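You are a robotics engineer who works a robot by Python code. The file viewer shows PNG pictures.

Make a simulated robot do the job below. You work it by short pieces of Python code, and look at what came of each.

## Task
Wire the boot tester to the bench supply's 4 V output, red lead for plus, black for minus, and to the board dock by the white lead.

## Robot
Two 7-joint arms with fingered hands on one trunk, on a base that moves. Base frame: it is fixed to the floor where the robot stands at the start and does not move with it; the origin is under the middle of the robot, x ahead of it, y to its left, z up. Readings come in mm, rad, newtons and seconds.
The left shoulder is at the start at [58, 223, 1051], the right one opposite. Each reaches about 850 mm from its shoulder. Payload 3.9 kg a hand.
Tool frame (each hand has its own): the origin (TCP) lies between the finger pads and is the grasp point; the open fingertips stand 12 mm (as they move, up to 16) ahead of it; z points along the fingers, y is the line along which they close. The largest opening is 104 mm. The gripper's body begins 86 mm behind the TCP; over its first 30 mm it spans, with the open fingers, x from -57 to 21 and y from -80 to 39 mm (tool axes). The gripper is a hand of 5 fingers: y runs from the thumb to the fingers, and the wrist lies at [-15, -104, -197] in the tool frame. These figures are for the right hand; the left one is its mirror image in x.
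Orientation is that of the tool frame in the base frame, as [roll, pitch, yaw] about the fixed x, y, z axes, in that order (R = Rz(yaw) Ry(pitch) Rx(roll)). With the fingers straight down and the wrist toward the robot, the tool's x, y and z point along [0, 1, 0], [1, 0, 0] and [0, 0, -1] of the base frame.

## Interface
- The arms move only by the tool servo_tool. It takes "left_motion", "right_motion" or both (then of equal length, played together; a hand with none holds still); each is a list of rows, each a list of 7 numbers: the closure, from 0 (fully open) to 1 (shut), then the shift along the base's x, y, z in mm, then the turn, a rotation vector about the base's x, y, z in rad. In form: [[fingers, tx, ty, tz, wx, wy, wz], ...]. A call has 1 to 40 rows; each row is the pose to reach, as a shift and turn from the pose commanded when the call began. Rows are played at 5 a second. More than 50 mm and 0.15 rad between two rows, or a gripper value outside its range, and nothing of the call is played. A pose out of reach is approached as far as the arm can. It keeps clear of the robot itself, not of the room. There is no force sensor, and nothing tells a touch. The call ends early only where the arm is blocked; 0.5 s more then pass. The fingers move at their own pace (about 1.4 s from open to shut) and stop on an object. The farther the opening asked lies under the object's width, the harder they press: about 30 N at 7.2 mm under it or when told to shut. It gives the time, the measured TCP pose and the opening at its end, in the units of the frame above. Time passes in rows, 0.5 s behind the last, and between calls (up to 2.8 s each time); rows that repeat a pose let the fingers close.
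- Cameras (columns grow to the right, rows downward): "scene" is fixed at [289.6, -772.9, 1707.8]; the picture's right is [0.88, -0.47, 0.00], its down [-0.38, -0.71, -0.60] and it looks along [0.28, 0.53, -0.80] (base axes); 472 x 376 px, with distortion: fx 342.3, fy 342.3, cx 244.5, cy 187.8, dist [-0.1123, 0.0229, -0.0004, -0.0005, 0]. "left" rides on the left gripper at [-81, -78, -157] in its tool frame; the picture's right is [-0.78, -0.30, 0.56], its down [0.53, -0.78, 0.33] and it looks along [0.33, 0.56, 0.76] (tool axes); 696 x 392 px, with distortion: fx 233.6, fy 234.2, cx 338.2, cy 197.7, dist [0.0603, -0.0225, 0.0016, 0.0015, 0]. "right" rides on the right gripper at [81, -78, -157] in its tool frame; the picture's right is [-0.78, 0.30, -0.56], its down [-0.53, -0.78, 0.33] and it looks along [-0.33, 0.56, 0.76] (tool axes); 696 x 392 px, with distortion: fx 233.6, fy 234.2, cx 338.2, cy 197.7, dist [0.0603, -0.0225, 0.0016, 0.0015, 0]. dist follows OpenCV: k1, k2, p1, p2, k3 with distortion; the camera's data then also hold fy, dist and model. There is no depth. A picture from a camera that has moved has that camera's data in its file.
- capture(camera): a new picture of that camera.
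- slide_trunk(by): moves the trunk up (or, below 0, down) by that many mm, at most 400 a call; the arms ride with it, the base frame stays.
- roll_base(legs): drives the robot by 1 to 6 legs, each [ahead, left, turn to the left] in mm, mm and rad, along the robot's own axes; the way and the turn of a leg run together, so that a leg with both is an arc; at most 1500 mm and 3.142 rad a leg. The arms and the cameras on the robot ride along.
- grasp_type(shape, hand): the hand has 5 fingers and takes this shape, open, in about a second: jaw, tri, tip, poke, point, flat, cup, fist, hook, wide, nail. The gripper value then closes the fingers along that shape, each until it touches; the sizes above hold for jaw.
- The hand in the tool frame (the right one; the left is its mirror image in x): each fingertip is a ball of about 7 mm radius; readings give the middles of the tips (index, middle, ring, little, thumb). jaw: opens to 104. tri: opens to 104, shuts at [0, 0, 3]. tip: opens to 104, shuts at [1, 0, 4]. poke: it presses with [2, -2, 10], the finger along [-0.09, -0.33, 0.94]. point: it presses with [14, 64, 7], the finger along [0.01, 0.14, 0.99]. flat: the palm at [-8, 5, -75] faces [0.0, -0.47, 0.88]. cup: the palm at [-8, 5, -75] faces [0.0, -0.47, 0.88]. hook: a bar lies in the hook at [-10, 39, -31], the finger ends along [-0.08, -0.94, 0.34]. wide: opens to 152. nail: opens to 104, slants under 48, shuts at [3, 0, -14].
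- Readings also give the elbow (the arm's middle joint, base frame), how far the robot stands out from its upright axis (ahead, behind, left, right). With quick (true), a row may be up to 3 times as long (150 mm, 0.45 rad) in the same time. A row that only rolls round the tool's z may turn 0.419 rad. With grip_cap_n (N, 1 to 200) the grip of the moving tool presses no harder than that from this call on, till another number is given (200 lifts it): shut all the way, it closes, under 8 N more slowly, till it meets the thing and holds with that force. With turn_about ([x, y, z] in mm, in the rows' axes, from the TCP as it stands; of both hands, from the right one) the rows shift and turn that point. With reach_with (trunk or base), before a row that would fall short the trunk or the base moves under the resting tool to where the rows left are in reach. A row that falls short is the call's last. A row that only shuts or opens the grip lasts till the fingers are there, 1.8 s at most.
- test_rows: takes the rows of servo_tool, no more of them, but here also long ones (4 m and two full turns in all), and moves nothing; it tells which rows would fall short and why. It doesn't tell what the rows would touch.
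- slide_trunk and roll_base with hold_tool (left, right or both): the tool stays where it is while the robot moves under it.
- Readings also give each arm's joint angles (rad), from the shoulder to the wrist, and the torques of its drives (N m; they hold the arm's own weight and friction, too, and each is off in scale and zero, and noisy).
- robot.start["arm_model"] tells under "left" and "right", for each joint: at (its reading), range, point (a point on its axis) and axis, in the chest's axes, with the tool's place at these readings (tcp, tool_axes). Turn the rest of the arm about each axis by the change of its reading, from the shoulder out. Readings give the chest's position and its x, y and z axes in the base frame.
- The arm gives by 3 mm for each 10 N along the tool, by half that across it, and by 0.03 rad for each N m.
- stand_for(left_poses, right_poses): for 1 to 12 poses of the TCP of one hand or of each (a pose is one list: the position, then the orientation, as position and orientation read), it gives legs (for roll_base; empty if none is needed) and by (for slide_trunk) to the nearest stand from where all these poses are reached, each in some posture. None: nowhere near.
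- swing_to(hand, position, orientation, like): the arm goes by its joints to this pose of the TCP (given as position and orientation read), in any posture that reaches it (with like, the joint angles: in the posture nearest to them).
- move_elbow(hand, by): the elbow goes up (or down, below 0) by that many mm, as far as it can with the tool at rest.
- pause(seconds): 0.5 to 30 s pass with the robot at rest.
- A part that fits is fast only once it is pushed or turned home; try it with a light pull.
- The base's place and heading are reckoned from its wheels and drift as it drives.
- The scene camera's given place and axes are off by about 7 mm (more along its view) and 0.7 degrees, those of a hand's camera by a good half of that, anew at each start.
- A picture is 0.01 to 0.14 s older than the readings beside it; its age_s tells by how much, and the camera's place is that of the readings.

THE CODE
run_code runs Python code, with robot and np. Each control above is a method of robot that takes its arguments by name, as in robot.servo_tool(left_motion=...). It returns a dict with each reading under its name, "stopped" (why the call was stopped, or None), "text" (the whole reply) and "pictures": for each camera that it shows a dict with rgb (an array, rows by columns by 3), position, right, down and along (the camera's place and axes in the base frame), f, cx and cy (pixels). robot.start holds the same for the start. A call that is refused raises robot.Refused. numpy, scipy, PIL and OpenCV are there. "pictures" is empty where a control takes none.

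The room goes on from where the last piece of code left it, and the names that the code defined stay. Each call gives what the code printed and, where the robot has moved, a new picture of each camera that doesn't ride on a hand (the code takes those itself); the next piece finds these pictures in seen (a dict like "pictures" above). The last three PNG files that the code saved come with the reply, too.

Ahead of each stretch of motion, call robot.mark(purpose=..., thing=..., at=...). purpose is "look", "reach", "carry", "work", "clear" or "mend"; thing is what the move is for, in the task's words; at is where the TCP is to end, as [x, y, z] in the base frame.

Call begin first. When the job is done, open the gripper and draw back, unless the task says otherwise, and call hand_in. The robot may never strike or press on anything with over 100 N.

Request:
begin()

```text
The code runs in /workdir/runs/start0.
t: 0.0
left_position: [567.7, -17.4, 1110.6]
left_orientation: [3.141, -0.001, 1.571]
left_opening: 103.6
left_shape: jaw
left_fingertips: [[-6.1, 57.9, 2.9], [10.9, 58.6, 4.6], [28.6, 60.3, -0.7], [43.1, 57.4, -19.2], [-0.2, -59.7, 2.4]]
left_joint angles: [1.859, -0.002, -0.817, 1.286, 0.771, -2.012, 0.888]
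left_joint torques: [18.41, -2.27, 3.4, 2.54, -0.75, 0.84, -0.09]
left_elbow: [379.2, 209.3, 1102.8]
right_position: [399.2, -356.1, 1079.6]
right_orientation: [-3.141, 0.001, 1.571]
right_opening: 103.6
right_shape: jaw
right_fingertips: [[5.9, 57.5, 2.5], [-11.4, 59.1, 3.2], [-27.8, 59.1, -0.8], [-42.3, 56.5, -18.7], [0.4, -59.9, 1.9]]
right_joint angles: [1.522, 1.192, -0.394, 2.068, -1.672, 2.009, -2.464]
right_joint torques: [8.95, 2.01, 3.82, -0.62, -0.42, -0.7, 0.13]
right_elbow: [186.9, -522.9, 1041.5]
trunk travel left (down, up): [-175.0, 216.0]
robot x, y, heading: [-0.3, -2.0, 0.001]
stands out: [643.0, 424.0, 287.0, 605.0]
chest position: [20.4, -2.1, 1055.9]
chest axes: [[0.9857, 0.0003, -0.1684], [0.0, 1.0, 0.002], [0.1684, -0.002, 0.9857]]
at 0 s; pictures: scene
```

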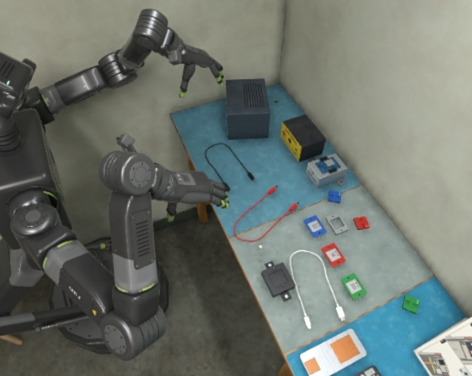

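```python
from PIL import Image
import cv2, os
print(os.getcwd())
print(robot.start.keys())
def save(p,name,s=3,box=None):
    im=Image.fromarray(np.asarray(p['rgb']).astype(np.uint8))
    if box: im=im.crop(box)
    im=im.resize((int(im.width*s),int(im.height*s)),Image.LANCZOS); im.save(name)
ps={}
for c in ['scene','left','right']:
    r=robot.capture(camera=c)
    ps[c]=r['pictures'][c]
    print({k:v for k,v in ps[c].items() if k!='rgb'})
save(ps['scene'],'s.png',4,(160,60,472,376))
save(ps['left'],'l.png',2)
save(ps['right'],'r.png',2)
print(robot.start['arm_model'])
```

```text
/workdir/runs/start0
dict_keys(['stopped', 'text', 't', 'left_position', 'left_orientation', 'left_opening', 'left_shape', 'left_fingertips', 'left_joint angles', 'left_joint torques', 'left_elbow', 'right_position', 'right_orientation', 'right_opening', 'right_shape', 'right_fingertips', 'right_joint angles', 'right_joint torques', 'right_elbow', 'trunk travel left (down, up)', 'robot x, y, heading', 'stands out', 'chest position', 'chest axes', 'pictures', 'arm_model'])
{'position': array([ 289.6, -772.9, 1707.8]), 'right': array([ 0.8814, -0.4724,  0.    ]), 'down': array([-0.3783, -0.7057, -0.5991]), 'along': array([ 0.283 ,  0.528 , -0.8007]), 'f': 342.3, 'cx': 244.5, 'cy': 187.8, 'fy': 342.3, 'dist': array([-0.1123,  0.0229, -0.0004, -0.0005,  0.    ]), 'model': 'radial', 'age_s': 0.043}
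{'position': array([ 489.9,  -98.3, 1267.5]), 'right': array([-0.2959, -0.7763, -0.5566]), 'down': array([-0.7774,  0.5343, -0.3318]), 'along': array([ 0.555 ,  0.3346, -0.7616]), 'f': 233.6, 'cx': 338.2, 'cy': 197.7, 'fy': 234.2, 'dist': array([ 0.0603, -0.0225,  0.0016,  0.0015,  0.    ]), 'model': 'radial', 'age_s': 0.035}
{'position': array([ 321.1, -274.1, 1236.9]), 'right': array([ 0.2962, -0.7767,  0.556 ]), 'down': array([-0.7778, -0.5339, -0.3316]), 'along': array([ 0.5544, -0.3343, -0.7621]), 'f': 233.6, 'cx': 338.2, 'cy': 197.7, 'fy': 234.2, 'dist': array([ 0.0603, -0.0225,  0.0016,  0.0015,  0.    ]), 'model': 'radial', 'age_s': 0.02}
{'left': {'at': [1.85878, -0.00157, -0.81681, 1.28718, 0.77144, -2.01289, 0.88767], 'range': [[-1.15192, 2.96706], [-0.40143, 2.56563], [-2.56563, 2.56563], [0.03491, 2.51327], [-2.86234, 2.86234], [-2.00713, 2.00713], [-3.00197, 3.00197]], 'point': [[38.0, 155.6, 0.1], [38.0, 225.1, -0.1], [132.2, 225.0, 28.0], [348.0, 210.1, 106.7], [375.2, 146.5, 177.3], [391.4, 2.8, 323.4], [431.5, 2.7, 285.8]], 'axis': [[-0.0003, -1.0, 0.002], [-0.2857, 0.002, 0.9583], [-0.9583, 0.0014, -0.2857], [0.207, -0.6859, -0.6976], [-0.0791, 0.699, -0.7108], [-0.5314, -0.6328, -0.5631], [-0.7285, 0.0022, 0.685]], 'slides': [False, False, False, False, False, False, False], 'tcp': [527.8, -12.7, 146.8], 'tool_axes': [[0.0002, 1.0, -0.003], [0.9855, 0.0003, 0.1695], [0.1695, -0.003, -0.9855]]}, 'right': {'at': [1.52158, 1.19189, -0.39392, 2.06839, -1.67237, 2.00835, -2.46528], 'range': [[-1.15192, 2.96706], [-0.40143, 2.56563], [-2.56563, 2.56563], [0.03491, 2.51327], [-2.86234, 2.86234], [-2.00713, 2.00713], [-3.00197, 3.00197]], 'point': [[37.9, -151.4, 0.7], [37.8, -221.0, 0.8], [74.1, -312.3, -0.7], [166.8, -522.5, 13.8], [194.0, -482.3, 99.8], [230.1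, -365.2, 264.9], [270.2, -365.4, 227.3]], 'axis': [[-0.0003, -1.0, 0.002], [-0.0473, -0.0019, -0.9989], [0.3691, -0.9292, -0.0157], [-0.8389, -0.3404, 0.4247], [0.1752, 0.5698, 0.8029], [-0.4275, 0.7787, -0.4593], [0.729, -0.0034, -0.6845]], 'slides': [False, False, False, False, False, False, False], 'tcp': [366.6, -351.0, 88.3], 'tool_axes': [[0.0012, 1.0, -0.0037], [0.9854, -0.0006, 0.1703], [0.1703, -0.0039, -0.9854]]}}
at 0 s; pictures: s.png, l.png, r.png
```

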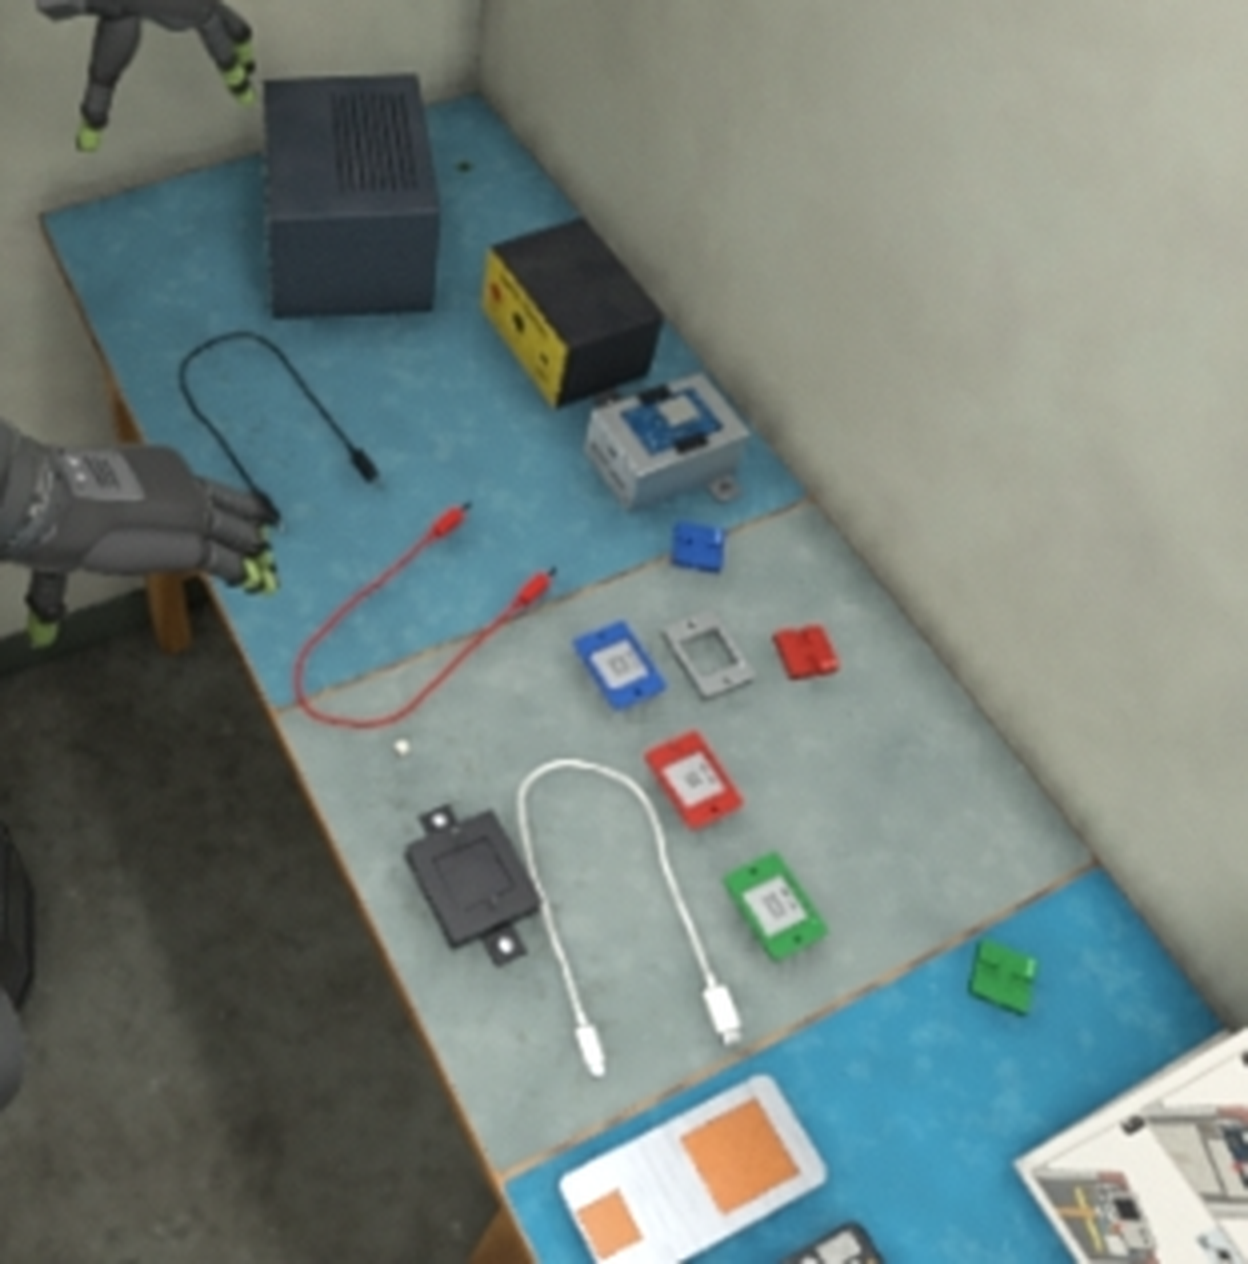

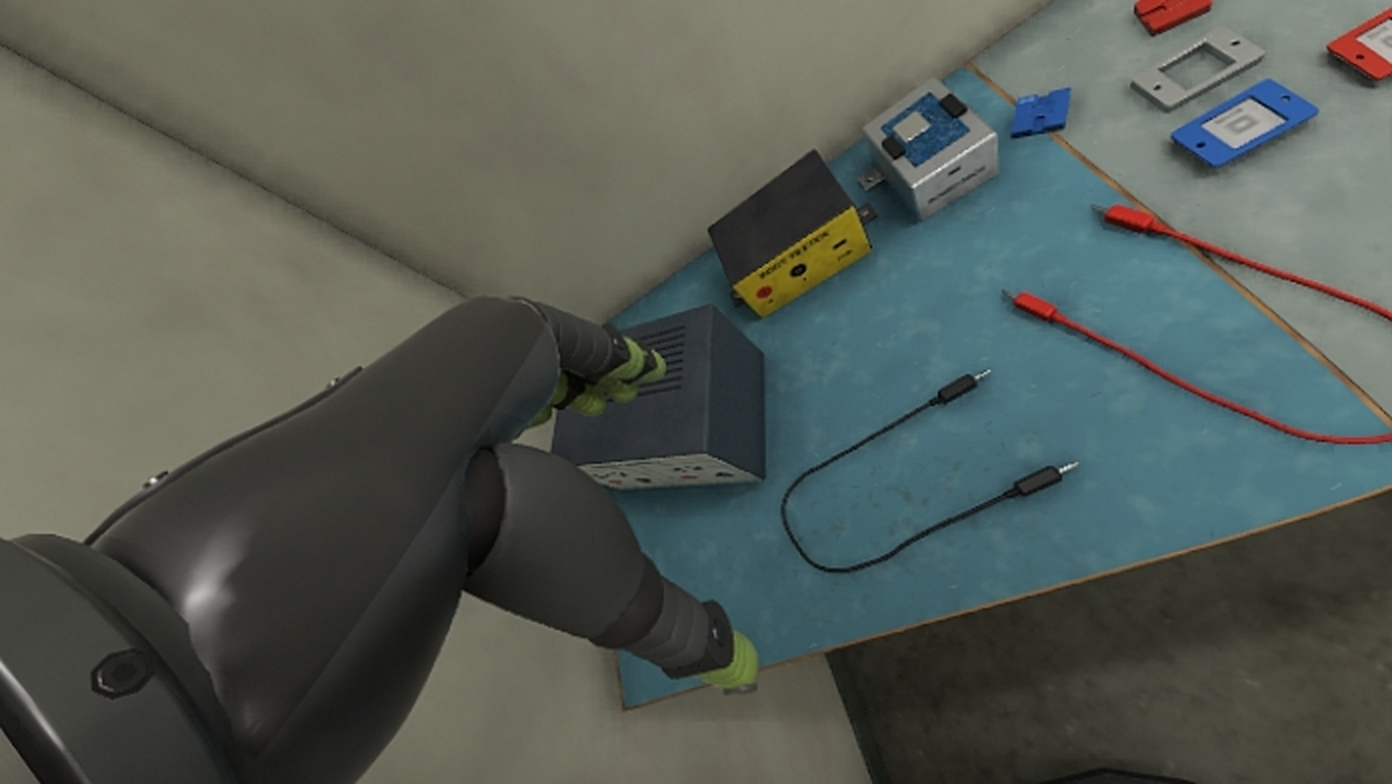

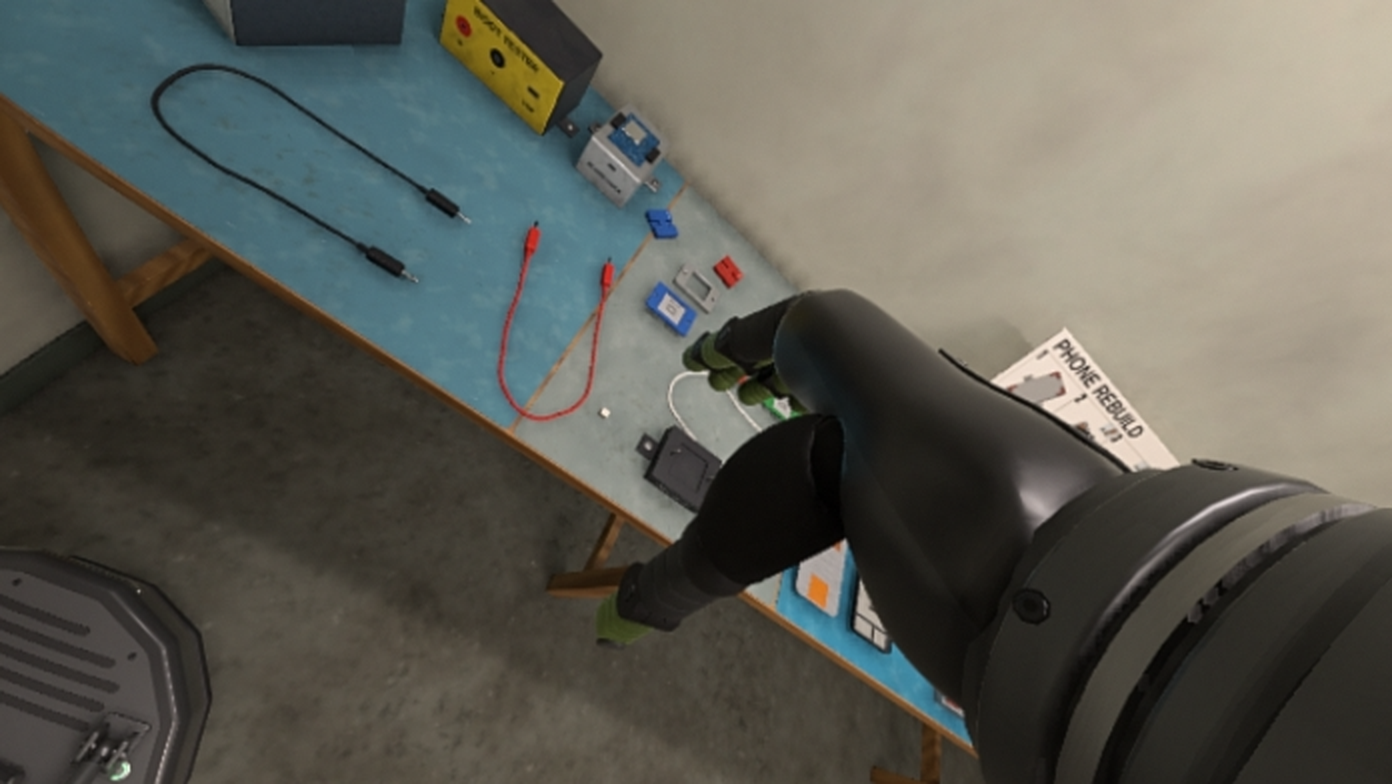

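```python
from scipy.spatial.transform import Rotation as Rot
from PIL import ImageDraw
def K(p): return np.array([[p['f'],0,p['cx']],[0,p.get('fy',p['f']),p['cy']],[0,0,1.]])
def Rc(p): return np.stack([p['right'],p['down'],p['along']],1)
def ray(p,uv):
    n=cv2.undistortPointsIter(np.array([[uv]],float),K(p),np.array(p['dist'],float),None,None,(3,100,1e-9))[0,0]
    d=Rc(p)@np.array([n[0],n[1],1.]); return np.array(p['position'],float),d/np.linalg.norm(d)
def onz(p,uv,z):
    o,d=ray(p,uv); return o+d*(z-o[2])/d[2]
def onplane(p,uv,q,n):
    o,d=ray(p,uv); n=np.array(n,float); return o+d*((np.array(q)-o)@n)/(d@n)
def proj(p,X):
    X=np.atleast_2d(np.array(X,float)); c=(X-p['position'])@Rc(p)
    return cv2.projectPoints(c,np.zeros(3),np.zeros(3),K(p),np.array(p['dist'],float))[0][:,0]
def tri(obs):
    A=np.zeros((3,3));b=np.zeros(3)
    for p,uv in obs:
        o,d=ray(p,uv);M=np.eye(3)-np.outer(d,d);A+=M;b+=M@o
    X=np.linalg.solve(A,b)
    return X.round(1),[np.round(proj(p,X)[0]-uv,1).tolist() for p,uv in obs]
def zoom(p,name,box,s=8,grid=10,pts=None,gain=1.0,gamma=1.0):
    a=np.asarray(p['rgb']).astype(float)
    a=np.clip(255*(a*gain/255)**gamma,0,255).astype(np.uint8)
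    im=Image.fromarray(a).crop(box)
    im=im.resize((int(im.width*s),int(im.height*s)),Image.BICUBIC)
    d=ImageDraw.Draw(im)
    if grid:
        for x in range((box[0]//grid+1)*grid,box[2],grid):
            X=(x-box[0]+.5)*s; d.line([X,0,X,8],fill=(255,255,0)); d.text((X-8,9),str(x),fill=(255,255,0))
            for y in range((box[1]//grid+1)*grid,box[3],grid):
                Y=(y-box[1]+.5)*s; d.ellipse([X-1,Y-1,X+1,Y+1],fill=(255,255,0))
        for y in range((box[1]//grid+1)*grid,box[3],grid):
            Y=(y-box[1]+.5)*s; d.line([0,Y,8,Y],fill=(255,255,0)); d.text((10,Y-5),str(y),fill=(255,255,0))
    if pts is not None:
        for u,v in pts:
            X=(u-box[0]+.5)*s;Y=(v-box[1]+.5)*s
            d.line([X-5,Y,X+5,Y],fill=(255,0,255));d.line([X,Y-5,X,Y+5],fill=(255,0,255))
    im.save(name)
np.set_printoptions(suppress=True,precision=3,linewidth=150)
P0=ps
zoom(ps['left'],'a.png',(345,25,515,175),8)
zoom(ps['left'],'b.png',(275,135,435,265),8)
zoom(ps['right'],'c.png',(170,0,340,150),8)
```

```text
at 0 s; pictures: a.png, b.png, c.png
```

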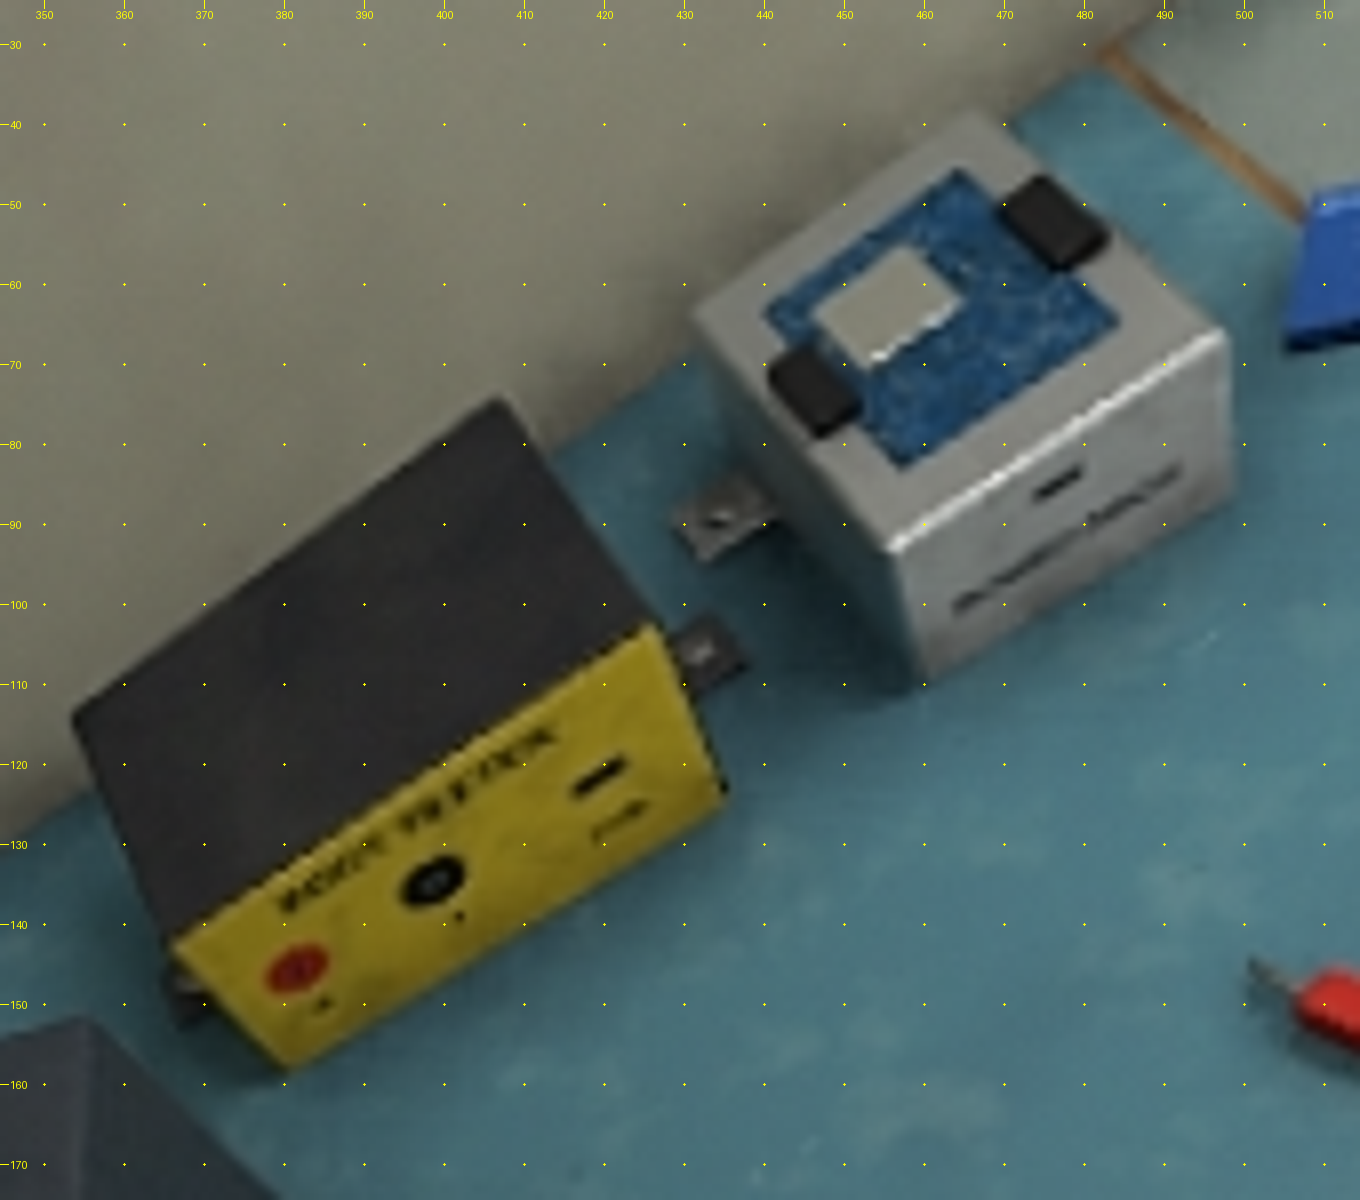

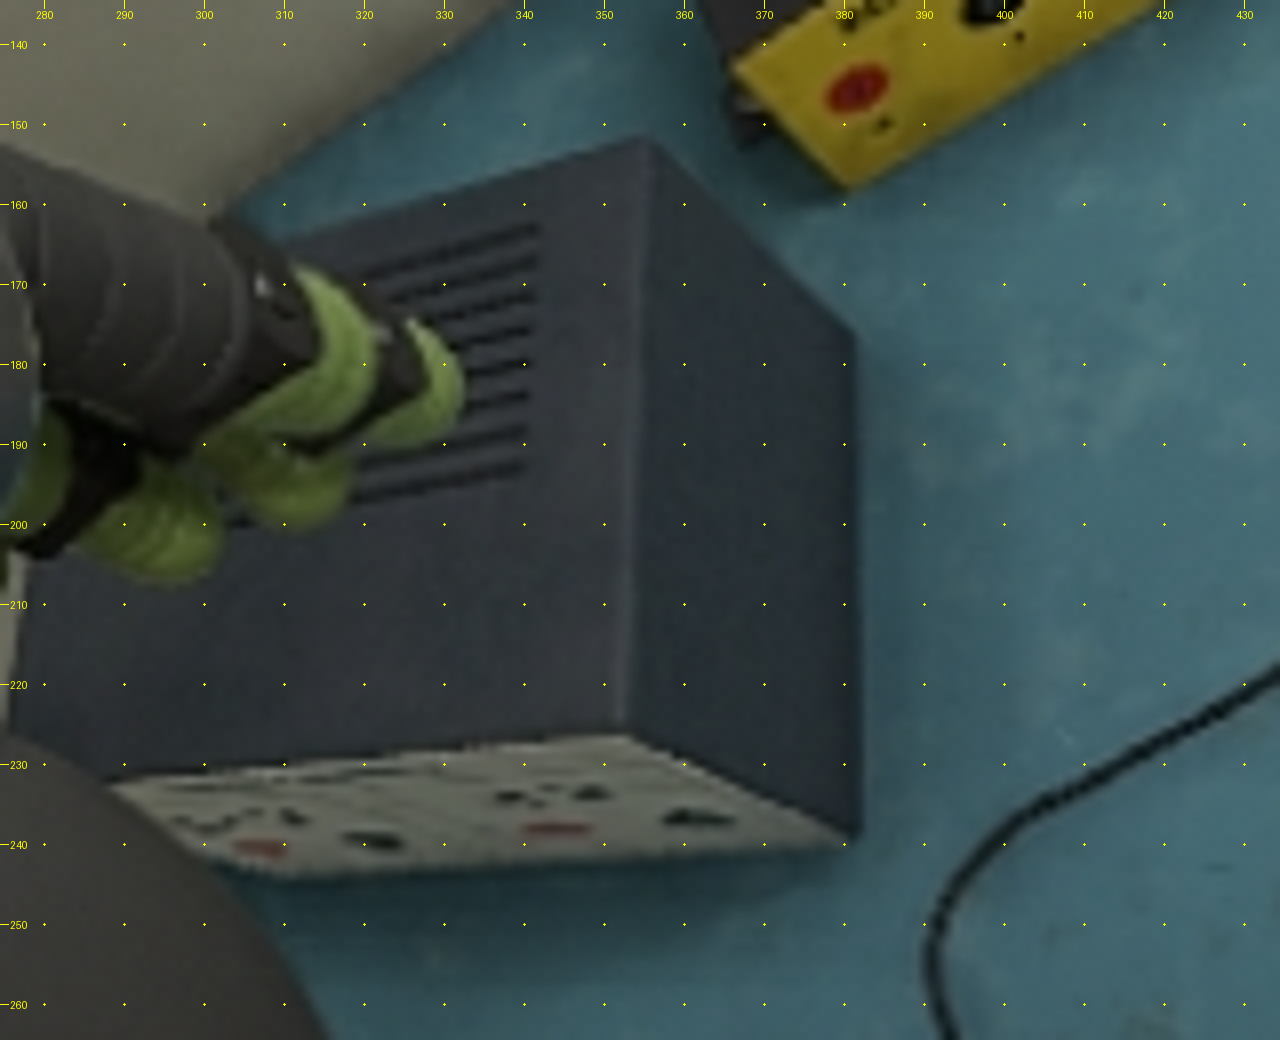

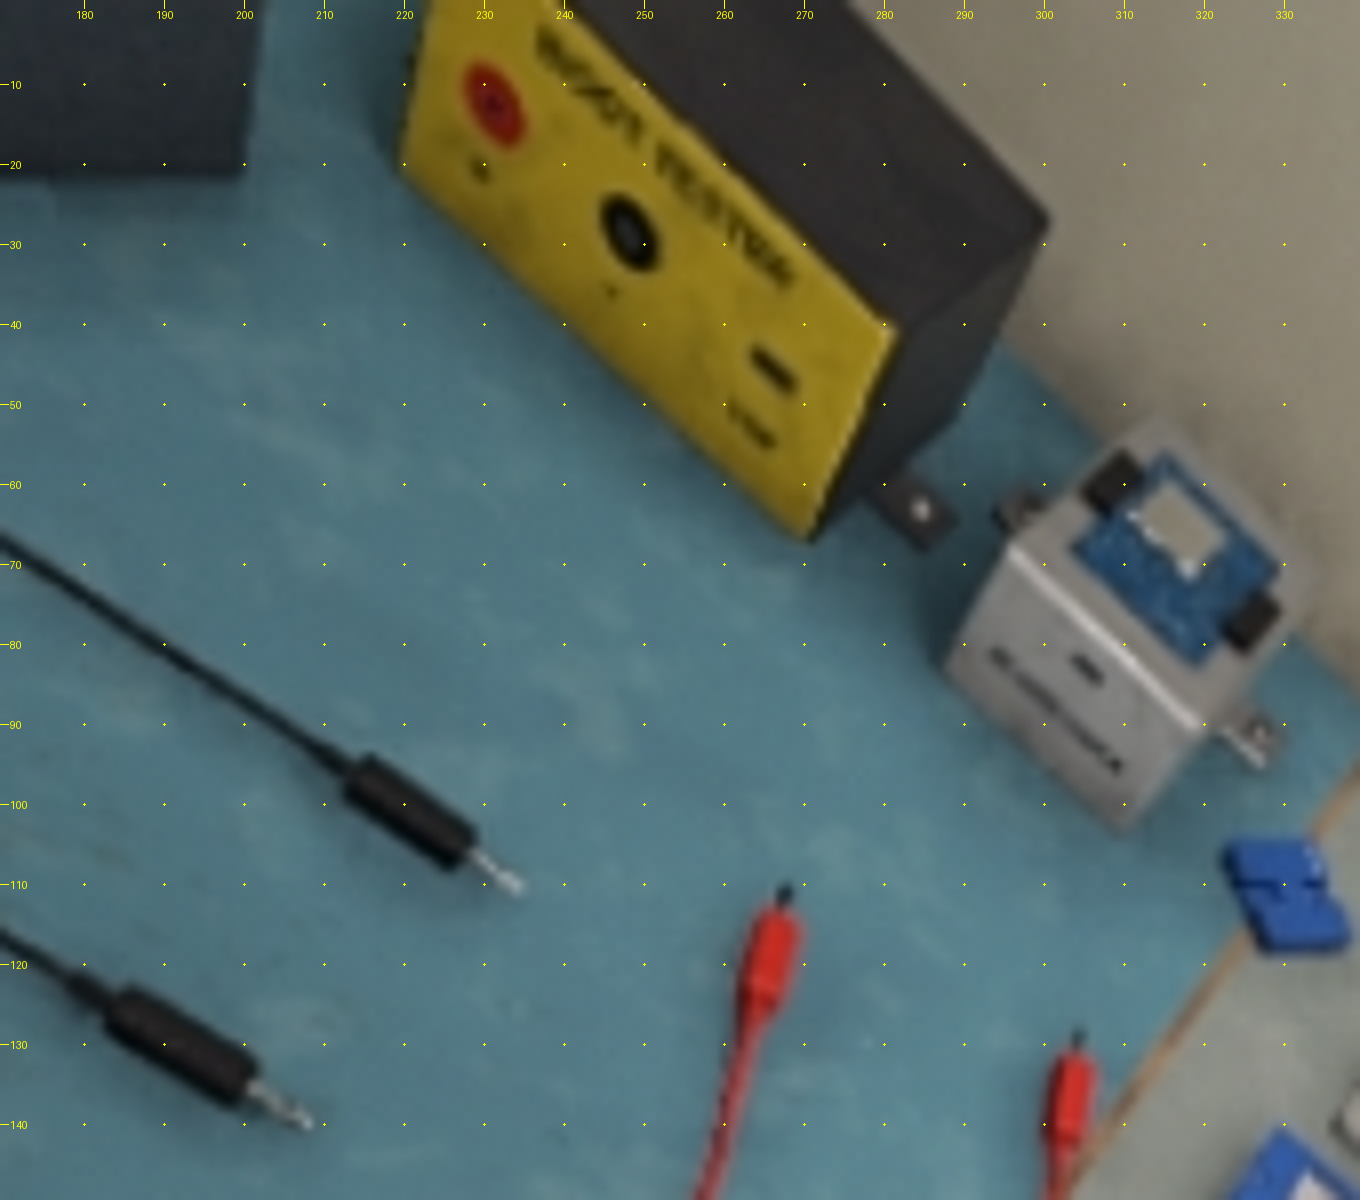

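```python
zoom(ps['left'],'a.png',(455,90,615,260),7)
zoom(ps['scene'],'b.png',(195,70,365,235),7)
zoom(ps['scene'],'c.png',(225,205,385,345),8)
```

```text
at 0 s; pictures: a.png, b.png, c.png
```

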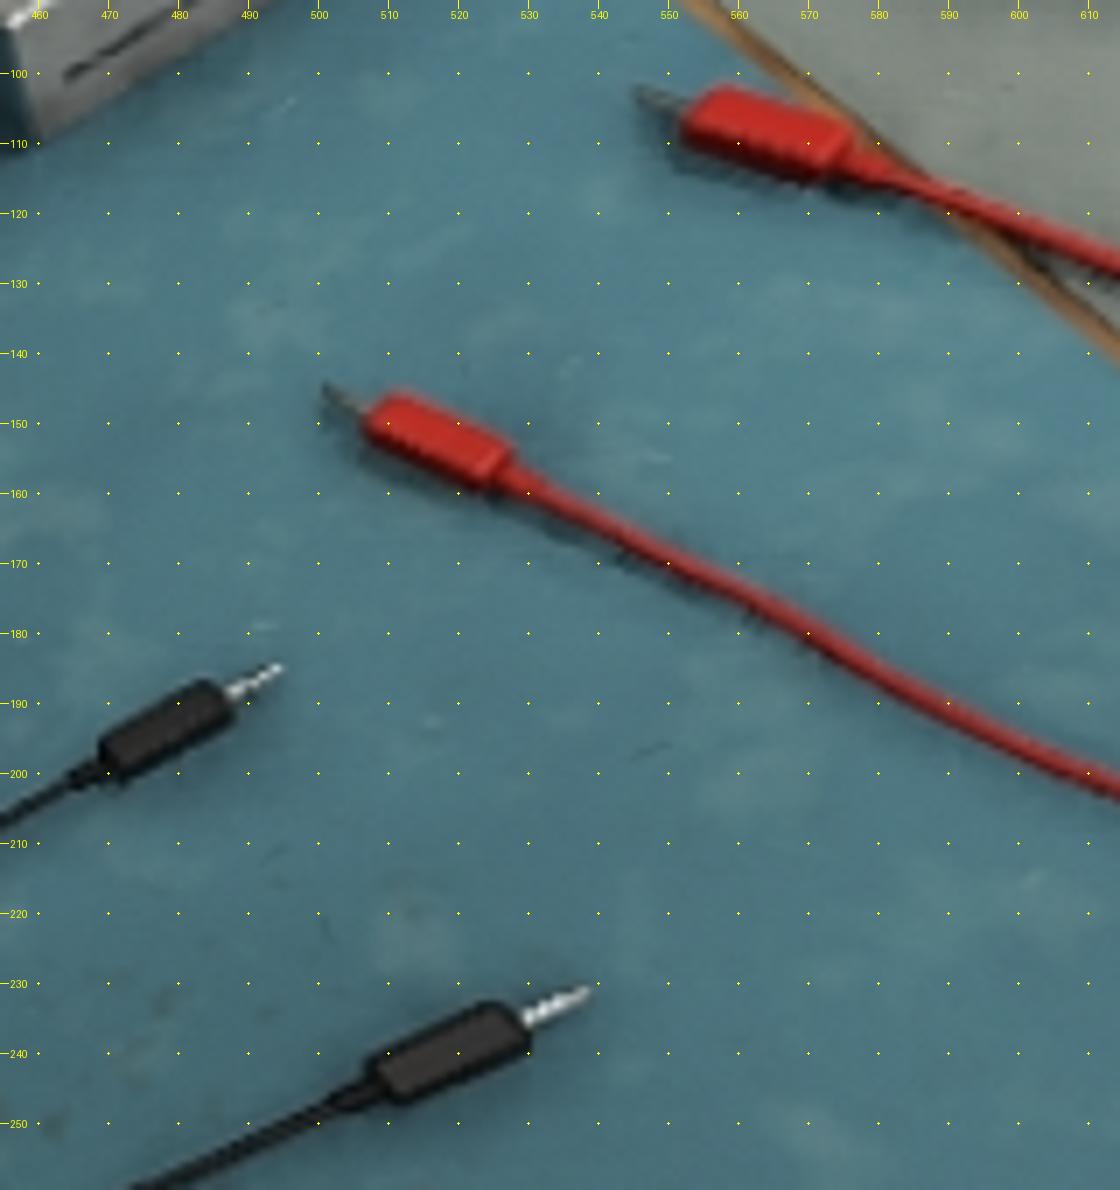

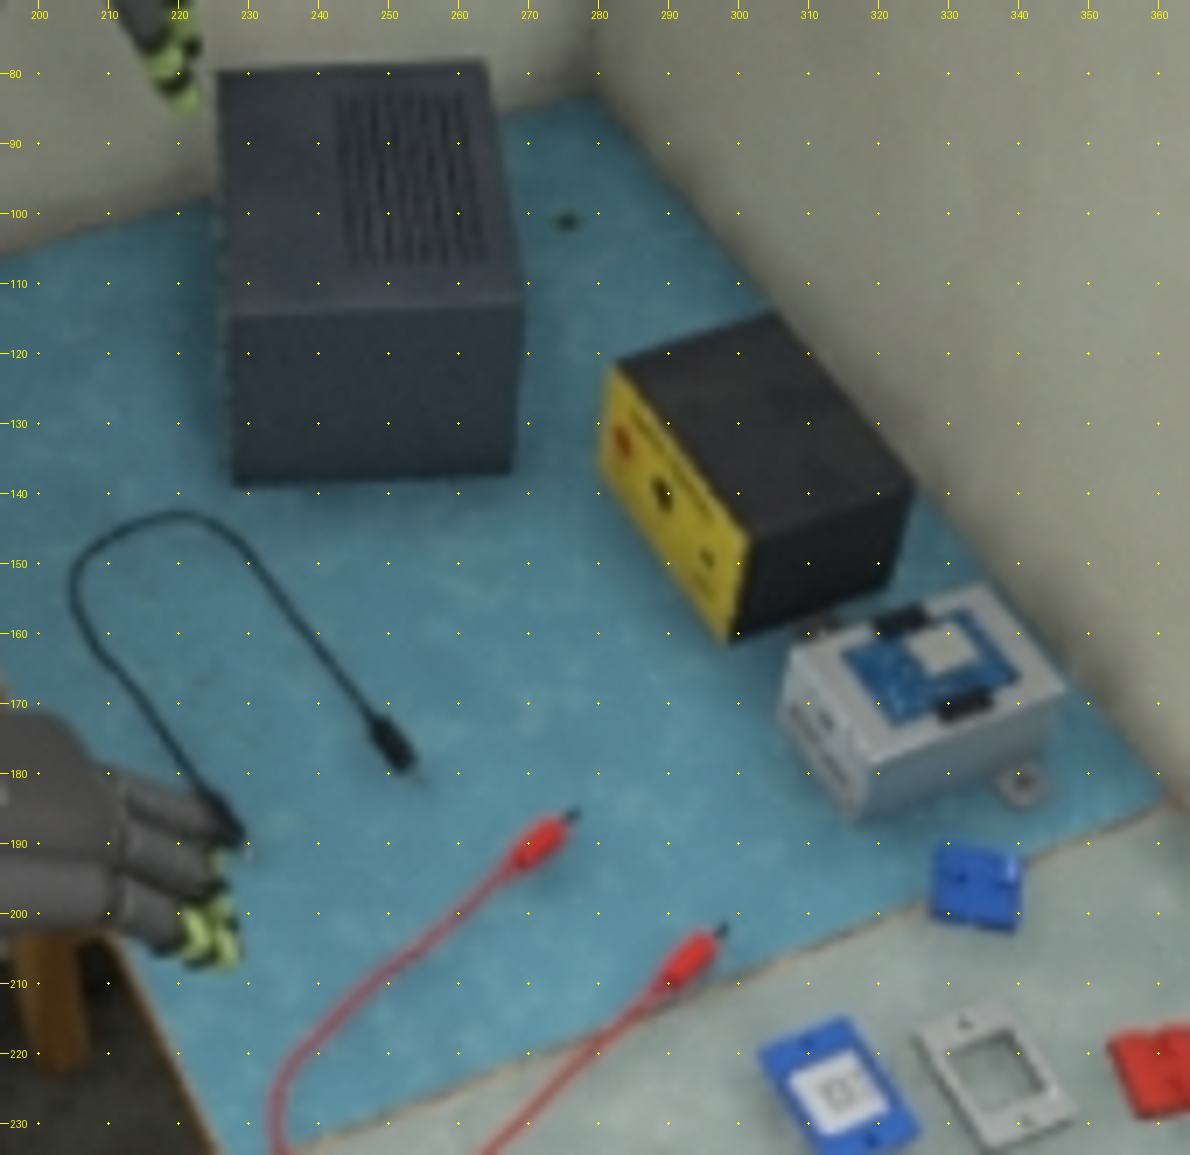

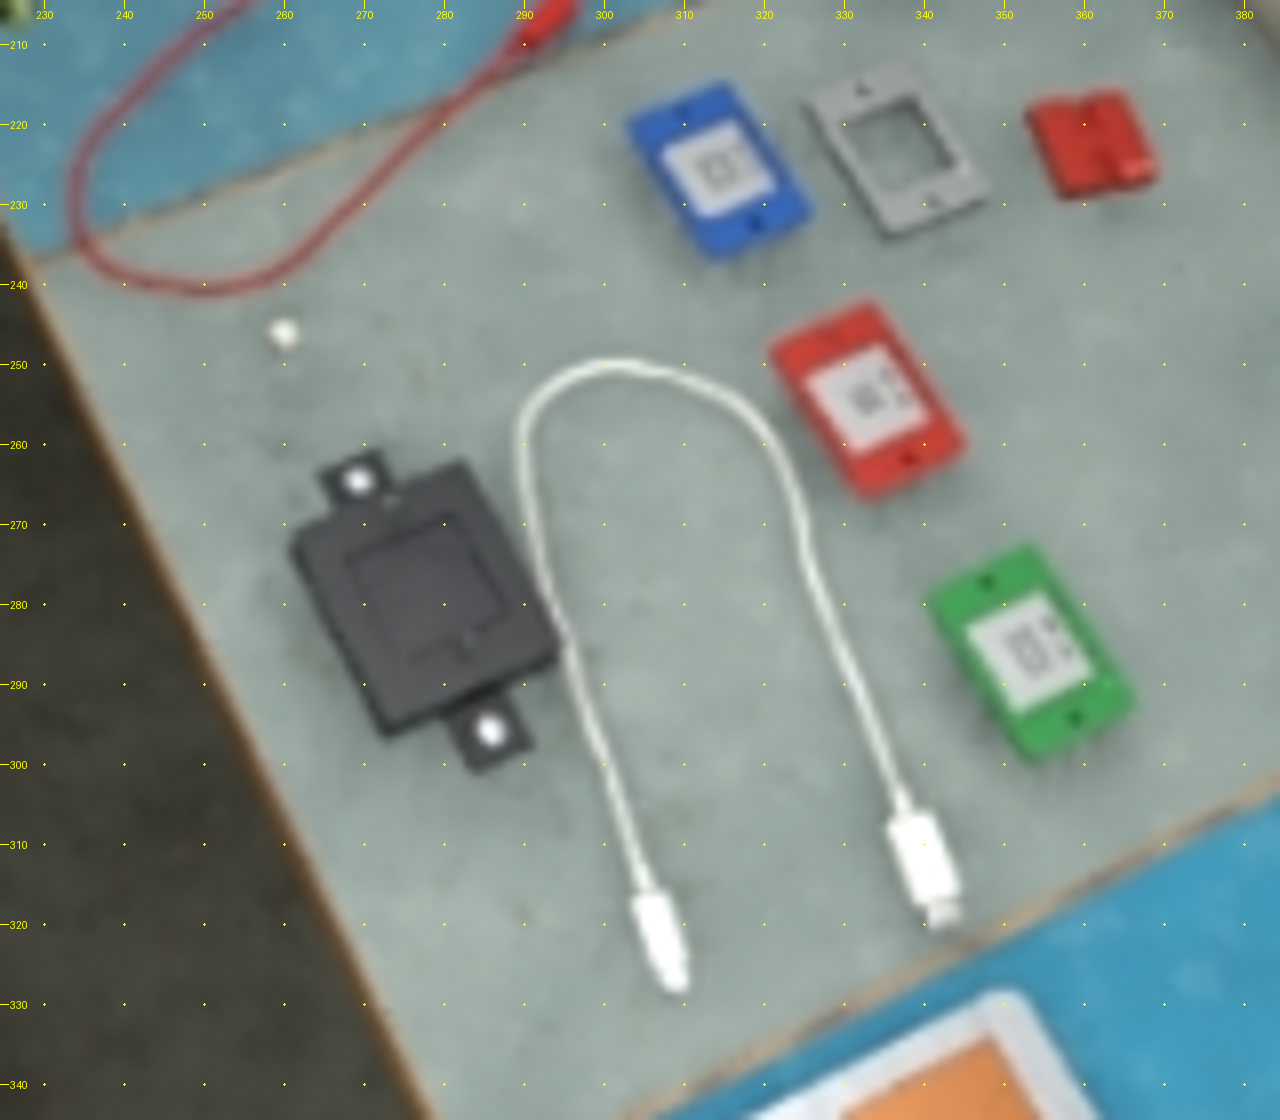

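```python
L,R_,S=P0['left'],P0['right'],P0['scene']
pts={
'Tred':[(381.6,145.5),(231.2,12.6),(283.5,132.6)],
'Tblk':[(398.6,134.6),(248.2,28.6),(289.1,140.1)],
'Tusb':[(419.3,121.7),(266.1,45.7),(295.5,149.1)],
'Dport':[(476.7,85),(305.3,83),(312.6,172.4)],
'T_bl':[(380.6,158.3),(219.5,20.8),(280,136)],
'T_br':[(435,123.8),(270,67),(298.4,161.5)],
'T_tr':[(426,102.5),(281.6,40.3),(301.6,146.3)],
'T_tl':[(366,143),None,(282,121.3)],
'D_bl':[(460,110),(287.3,82.5),(305.8,173)],
'D_br':[(499,86.7),(310,103.7),(316.6,187)],
'D_tl':[(456,93),(296,68),(307.5,162.3)],
'D_tr':[(497.5,66.3),(319.5,90.3),(318.6,178)],
'S_fbr':[(382,240),None,(227.6,139)],
'S_bbr':[(381.6,176.5),(199.8,21.6),(267.5,137)],
'S_ftr':[(352.5,226.3),None,(227.6,114.4)],
'S_btr':[(355.2,151.3),None,(269.3,112.3)],
'B1tip':[(494.7,184.7),(234.8,110.6),(255.2,182)],
'B1c':[(478.3,193.8),(220.7,101),(250.5,175.8)],
'B2tip':[(538.7,230.9),(208.3,140.1),(230.6,192)],
'B2c':[(518.6,239.8),(192,130.3),None],
'R1tip':[(500.6,144.6),(267.8,110),(277,185.4)],
'R1c':[(517.3,152.2),(265.7,119.3),(271.5,190)],
'R2tip':[(545.3,102.6),(304.5,128.5),(298.4,202)],
'R2c':[(564,108.4),(303,136.8),(293.3,206.8)],
}
for k,v in pts.items():
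    o=[(p,np.array(u)) for p,u in zip([L,R_,S],v) if u]
    print(k,*tri(o), tri(o[:2])[0] if len(o)==3 else '')
```

```text
Tred [830.2 -62.5 860.7] [[1.6, 1.3], [-0.3, -0.6], [0.8, -0.8]] [841.8 -59.5 852.5]
Tblk [ 827.5 -102.9  860.4] [[1.5, 1.4], [-0.1, -0.4], [0.7, -0.8]] [ 836.8 -101.2  854.3]
Tusb [ 824.  -148.2  859.7] [[1.3, 1.4], [0.1, 0.1], [0.7, -0.9]] [ 830.4 -147.4  856.3]
Dport [ 817.5 -258.   857.3] [[0.6, 1.7], [0.6, 0.9], [0.5, -1.2]] [ 817.8 -256.9  859.7]
T_bl [831.7 -42.3 824.4] [[1.4, 1.2], [-0.5, -1.0], [0.8, -0.6]] [844.2 -38.8 814. ]
T_br [ 825.6 -172.8  820.6] [[1.2, 1.8], [0.5, 0.4], [0.7, -1.1]] [ 830.7 -172.1  818.5]
T_tr [ 825.8 -172.6  894.1] [[0.7, 1.0], [0.3, 0.5], [0.3, -0.8]] [ 827.5 -172.   894.3]
T_tl [832.7 -40.9 895.7] [[1.2, 1.0], [0.5, -0.8]] 
D_bl [ 822.1 -223.4  817.6] [[0.8, 1.2], [0.4, 1.8], [0.7, -1.7]] [ 820.5 -221.5  823.5]
D_br [ 815.  -293.3  820.1] [[-0.0, 0.9], [0.5, 1.0], [0.3, -0.9]] [ 812.3 -291.5  824.9]
D_tl [ 819.4 -223.5  870.5] [[1.2, 1.5], [0.3, 0.4], [0.6, -1.1]] [ 823.3 -223.1  869.6]
D_tr [ 813.9 -293.1  870.2] [[0.8, 1.8], [0.6, 1.0], [0.6, -1.4]] [ 814.1 -291.7  873.1]
S_fbr [660.   40.3 817.7] [[1.1, 2.1], [1.1, -0.7]] 
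S_bbr [789.3 -24.6 823.6] [[1.5, 0.8], [-1.1, -0.8], [0.8, -0.6]] [799.7 -21.1 814.4]
S_ftr [664.1  42.5 931.2] [[1.1, 1.5], [0.7, -0.6]] 
S_btr [788.5 -23.7 942. ] [[1.6, 1.3], [0.6, -1.0]] 
B1tip [ 650.7 -180.7  821.4] [[1.3, 0.6], [-0.8, 1.7], [1.0, -1.4]] [ 652.2 -179.8  824.4]
B1c [ 648.8 -152.6  823.7] [[1.5, 0.9], [-0.8, 1.3], [1.1, -1.2]] [ 651.5 -152.   824.6]
B2tip [ 560.  -181.9  824. ] [[1.5, 0.4], [-1.4, 1.6], [1.1, -1.0]] [ 561.8 -181.4  826.4]
B2c [ 561.6 -153.9  825.8] [[0.1, -0.6], [-0.6, 0.0]] 
R1tip [ 706.2 -226.9  822.7] [[1.2, 1.7], [0.2, 1.4], [1.0, -1.5]] [ 707.9 -225.8  825.4]
R1c [ 679.7 -235.1  823.7] [[0.8, 1.2], [0.2, 1.7], [0.9, -1.4]] [ 679.8 -233.7  828.3]
R2tip [ 731.8 -313.7  821. ] [[0.5, 1.8], [0.6, 1.6], [0.8, -1.6]] [ 730.6 -311.2  827. ]
R2c [ 706.6 -321.2  821.4] [[-0.4, 1.5], [0.8, 2.0], [0.6, -1.5]] [ 702.8 -317.3  830.8]
at 0 s; pictures: none, as the robot has not moved
```

```python
print('table edge scene',[onz(S,u,820).round() for u in [(170.5,113.5),(229,237),(286,355),(279,83),(361,185),(434,275)]])
print('table edge right',[onz(R_,u,820).round() for u in [(0,48),(257,213),(388,304),(341,93)]])
print('table edge left',[onz(L,u,820).round() for u in [(312,354),(695,245),(483,31),(302,160)]])
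print('legs floor',[onz(R_,u,0).round() for u in [(72,178),(275,293),(437,388),(0,205),(100,140)]], onz(S,(203,222),0).round())
for z in (150,250,300): print('base',z,[onz(R_,u,z).round() for u in [(20,275),(70,292),(95,315),(105,345),(98,385)]], onz(S,(171,280),z).round())
print('white',[onz(S,u,824).round() for u in [(305.3,316),(308.5,325.5),(309.3,328.3),(338,306),(341.7,316.5),(342.8,320),(289.5,260),(301,250),(322,262)]])
print('chip',onz(S,(260,246),822).round(),'fixture',[onz(S,u,840).round() for u in [(261,272),(282,262),(295,286),(273,296)]])
print('stencils',[onz(S,u,826).round() for u in [(314,225),(336,223),(333,254),(353,286),(361,222),(334,196)]])
def plen(p,uv,z=822):
    X=np.array([onz(p,u,z) for u in uv]); return np.linalg.norm(np.diff(X,axis=0),axis=1).sum(),X[:,:2].round()
print('red',plen(R_,[(264,126),(253,160),(250,182),(255,200),(268,209),(285,205),(295,190),(302,144)]))
print('black',plen(R_,[(213,96),(170,68),(130,42),(105,33),(85,39),(77,52),(85,67),(110,84),(135,95),(183,125)]))
print('B2 body',[onz(L,u,830).round(1) for u in [(507,241.5),(511,247),(530.5,239),(526,232.5)]])
print('R2 body',[onz(L,u,830).round(1) for u in [(553,107),(558,101.6),(576.5,107),(572,113)]])
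print('supply sockets',[onplane(L,u,[660,40,820],[-.893,.45,0]).round() for u in [(307,240.5),(321,239.5),(344,238.2),(361.7,236.8)]], onz(S,(225.4,79.6),937).round(), onz(S,(263.7,78.3),937).round())
save(S,'s.png',3)
```

```text
table edge scene [array([520., 269., 820.]), array([ 478., -325.,  820.]), array([ 453., -681.,  820.]), array([997., 235., 820.]), array([ 948., -359.,  820.]), array([ 930., -711.,  820.])]
table edge right [array([513.,  74., 820.]), array([ 493., -317.,  820.]), array([ 462., -660.,  820.]), array([ 939., -347.,  820.])]
table edge left [array([530., 277., 820.]), array([ 481., -292.,  820.]), array([ 962., -356.,  820.]), array([1012.,  167.,  820.])]
legs floor [array([590., 245.,   0.]), array([ 514., -678.,    0.]), array([  424., -1935.,     0.]), array([412., 321.,   0.]), array([772., 289.,   0.])] [563. 248.   0.]
base 150 [array([264.,  81., 150.]), array([268., -43., 150.]), array([ 235., -135.,  150.]), array([ 176., -208.,  150.]), array([  88., -256.,  150.])] [270. -65. 150.]
base 250 [array([269.,  49., 250.]), array([273., -64., 250.]), array([ 243., -148.,  250.]), array([ 189., -214.,  250.]), array([ 109., -257.,  250.])] [ 271. -111.  250.]
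base 300 [array([272.,  32., 300.]), array([275., -75., 300.]), array([ 247., -154.,  300.]), array([ 196., -217.,  300.]), array([ 120., -258.,  300.])] [ 272. -133.  300.]
white [array([ 546., -625.,  824.]), array([ 539., -649.,  824.]), array([ 537., -656.,  824.]), array([ 635., -645.,  824.]), array([ 627., -672.,  824.]), array([ 624., -681.,  824.]), array([ 594., -472.,  824.]), array([ 639., -462.,  824.]), array([ 671., -522.,  824.])]
chip [ 543. -394.  822.] fixture [array([ 502., -471.,  840.]), array([ 567., -473.,  840.]), array([ 561., -548.,  840.]), array([ 496., -544.,  840.])]
stencils [array([ 719., -412.,  826.]), array([ 782., -439.,  826.]), array([ 712., -517.,  826.]), array([ 703., -621.,  826.]), array([ 852., -473.,  826.]), array([ 837., -355.,  826.])]
red (np.float64(395.26287640759904), array([[ 667., -238.],
       [ 582., -259.],
       [ 538., -277.],
       [ 512., -302.],
       [ 509., -330.],
       [ 535., -355.],
       [ 576., -358.],
       [ 690., -324.]]))
black (np.float64(393.6686379732929), array([[ 653., -137.],
       [ 648.,  -62.],
       [ 644.,    0.],
       [ 630.,   27.],
       [ 599.,   32.],
       [ 572.,   22.],
       [ 558.,   -0.],
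       [ 556.,  -35.],
       [ 563.,  -65.],
       [ 564., -139.]]))
B2 body [array([ 564.4, -139.3,  830. ]), array([ 555.5, -138.8,  830. ]), array([ 555. , -165.1,  830. ]), array([ 565.1, -166.3,  830. ])]
R2 body [array([ 716.2, -312.2,  830. ]), array([ 719.8, -321.9,  830. ]), array([ 695.7, -329.5,  830. ]), array([ 690.9, -319.9,  830. ])]
supply sockets [array([738., 195., 857.]), array([718., 155., 862.]), array([689.,  98., 866.]), array([669.,  58., 872.])] [738. 214. 937.] [868. 154. 937.]
at 0 s; pictures: s.png
```

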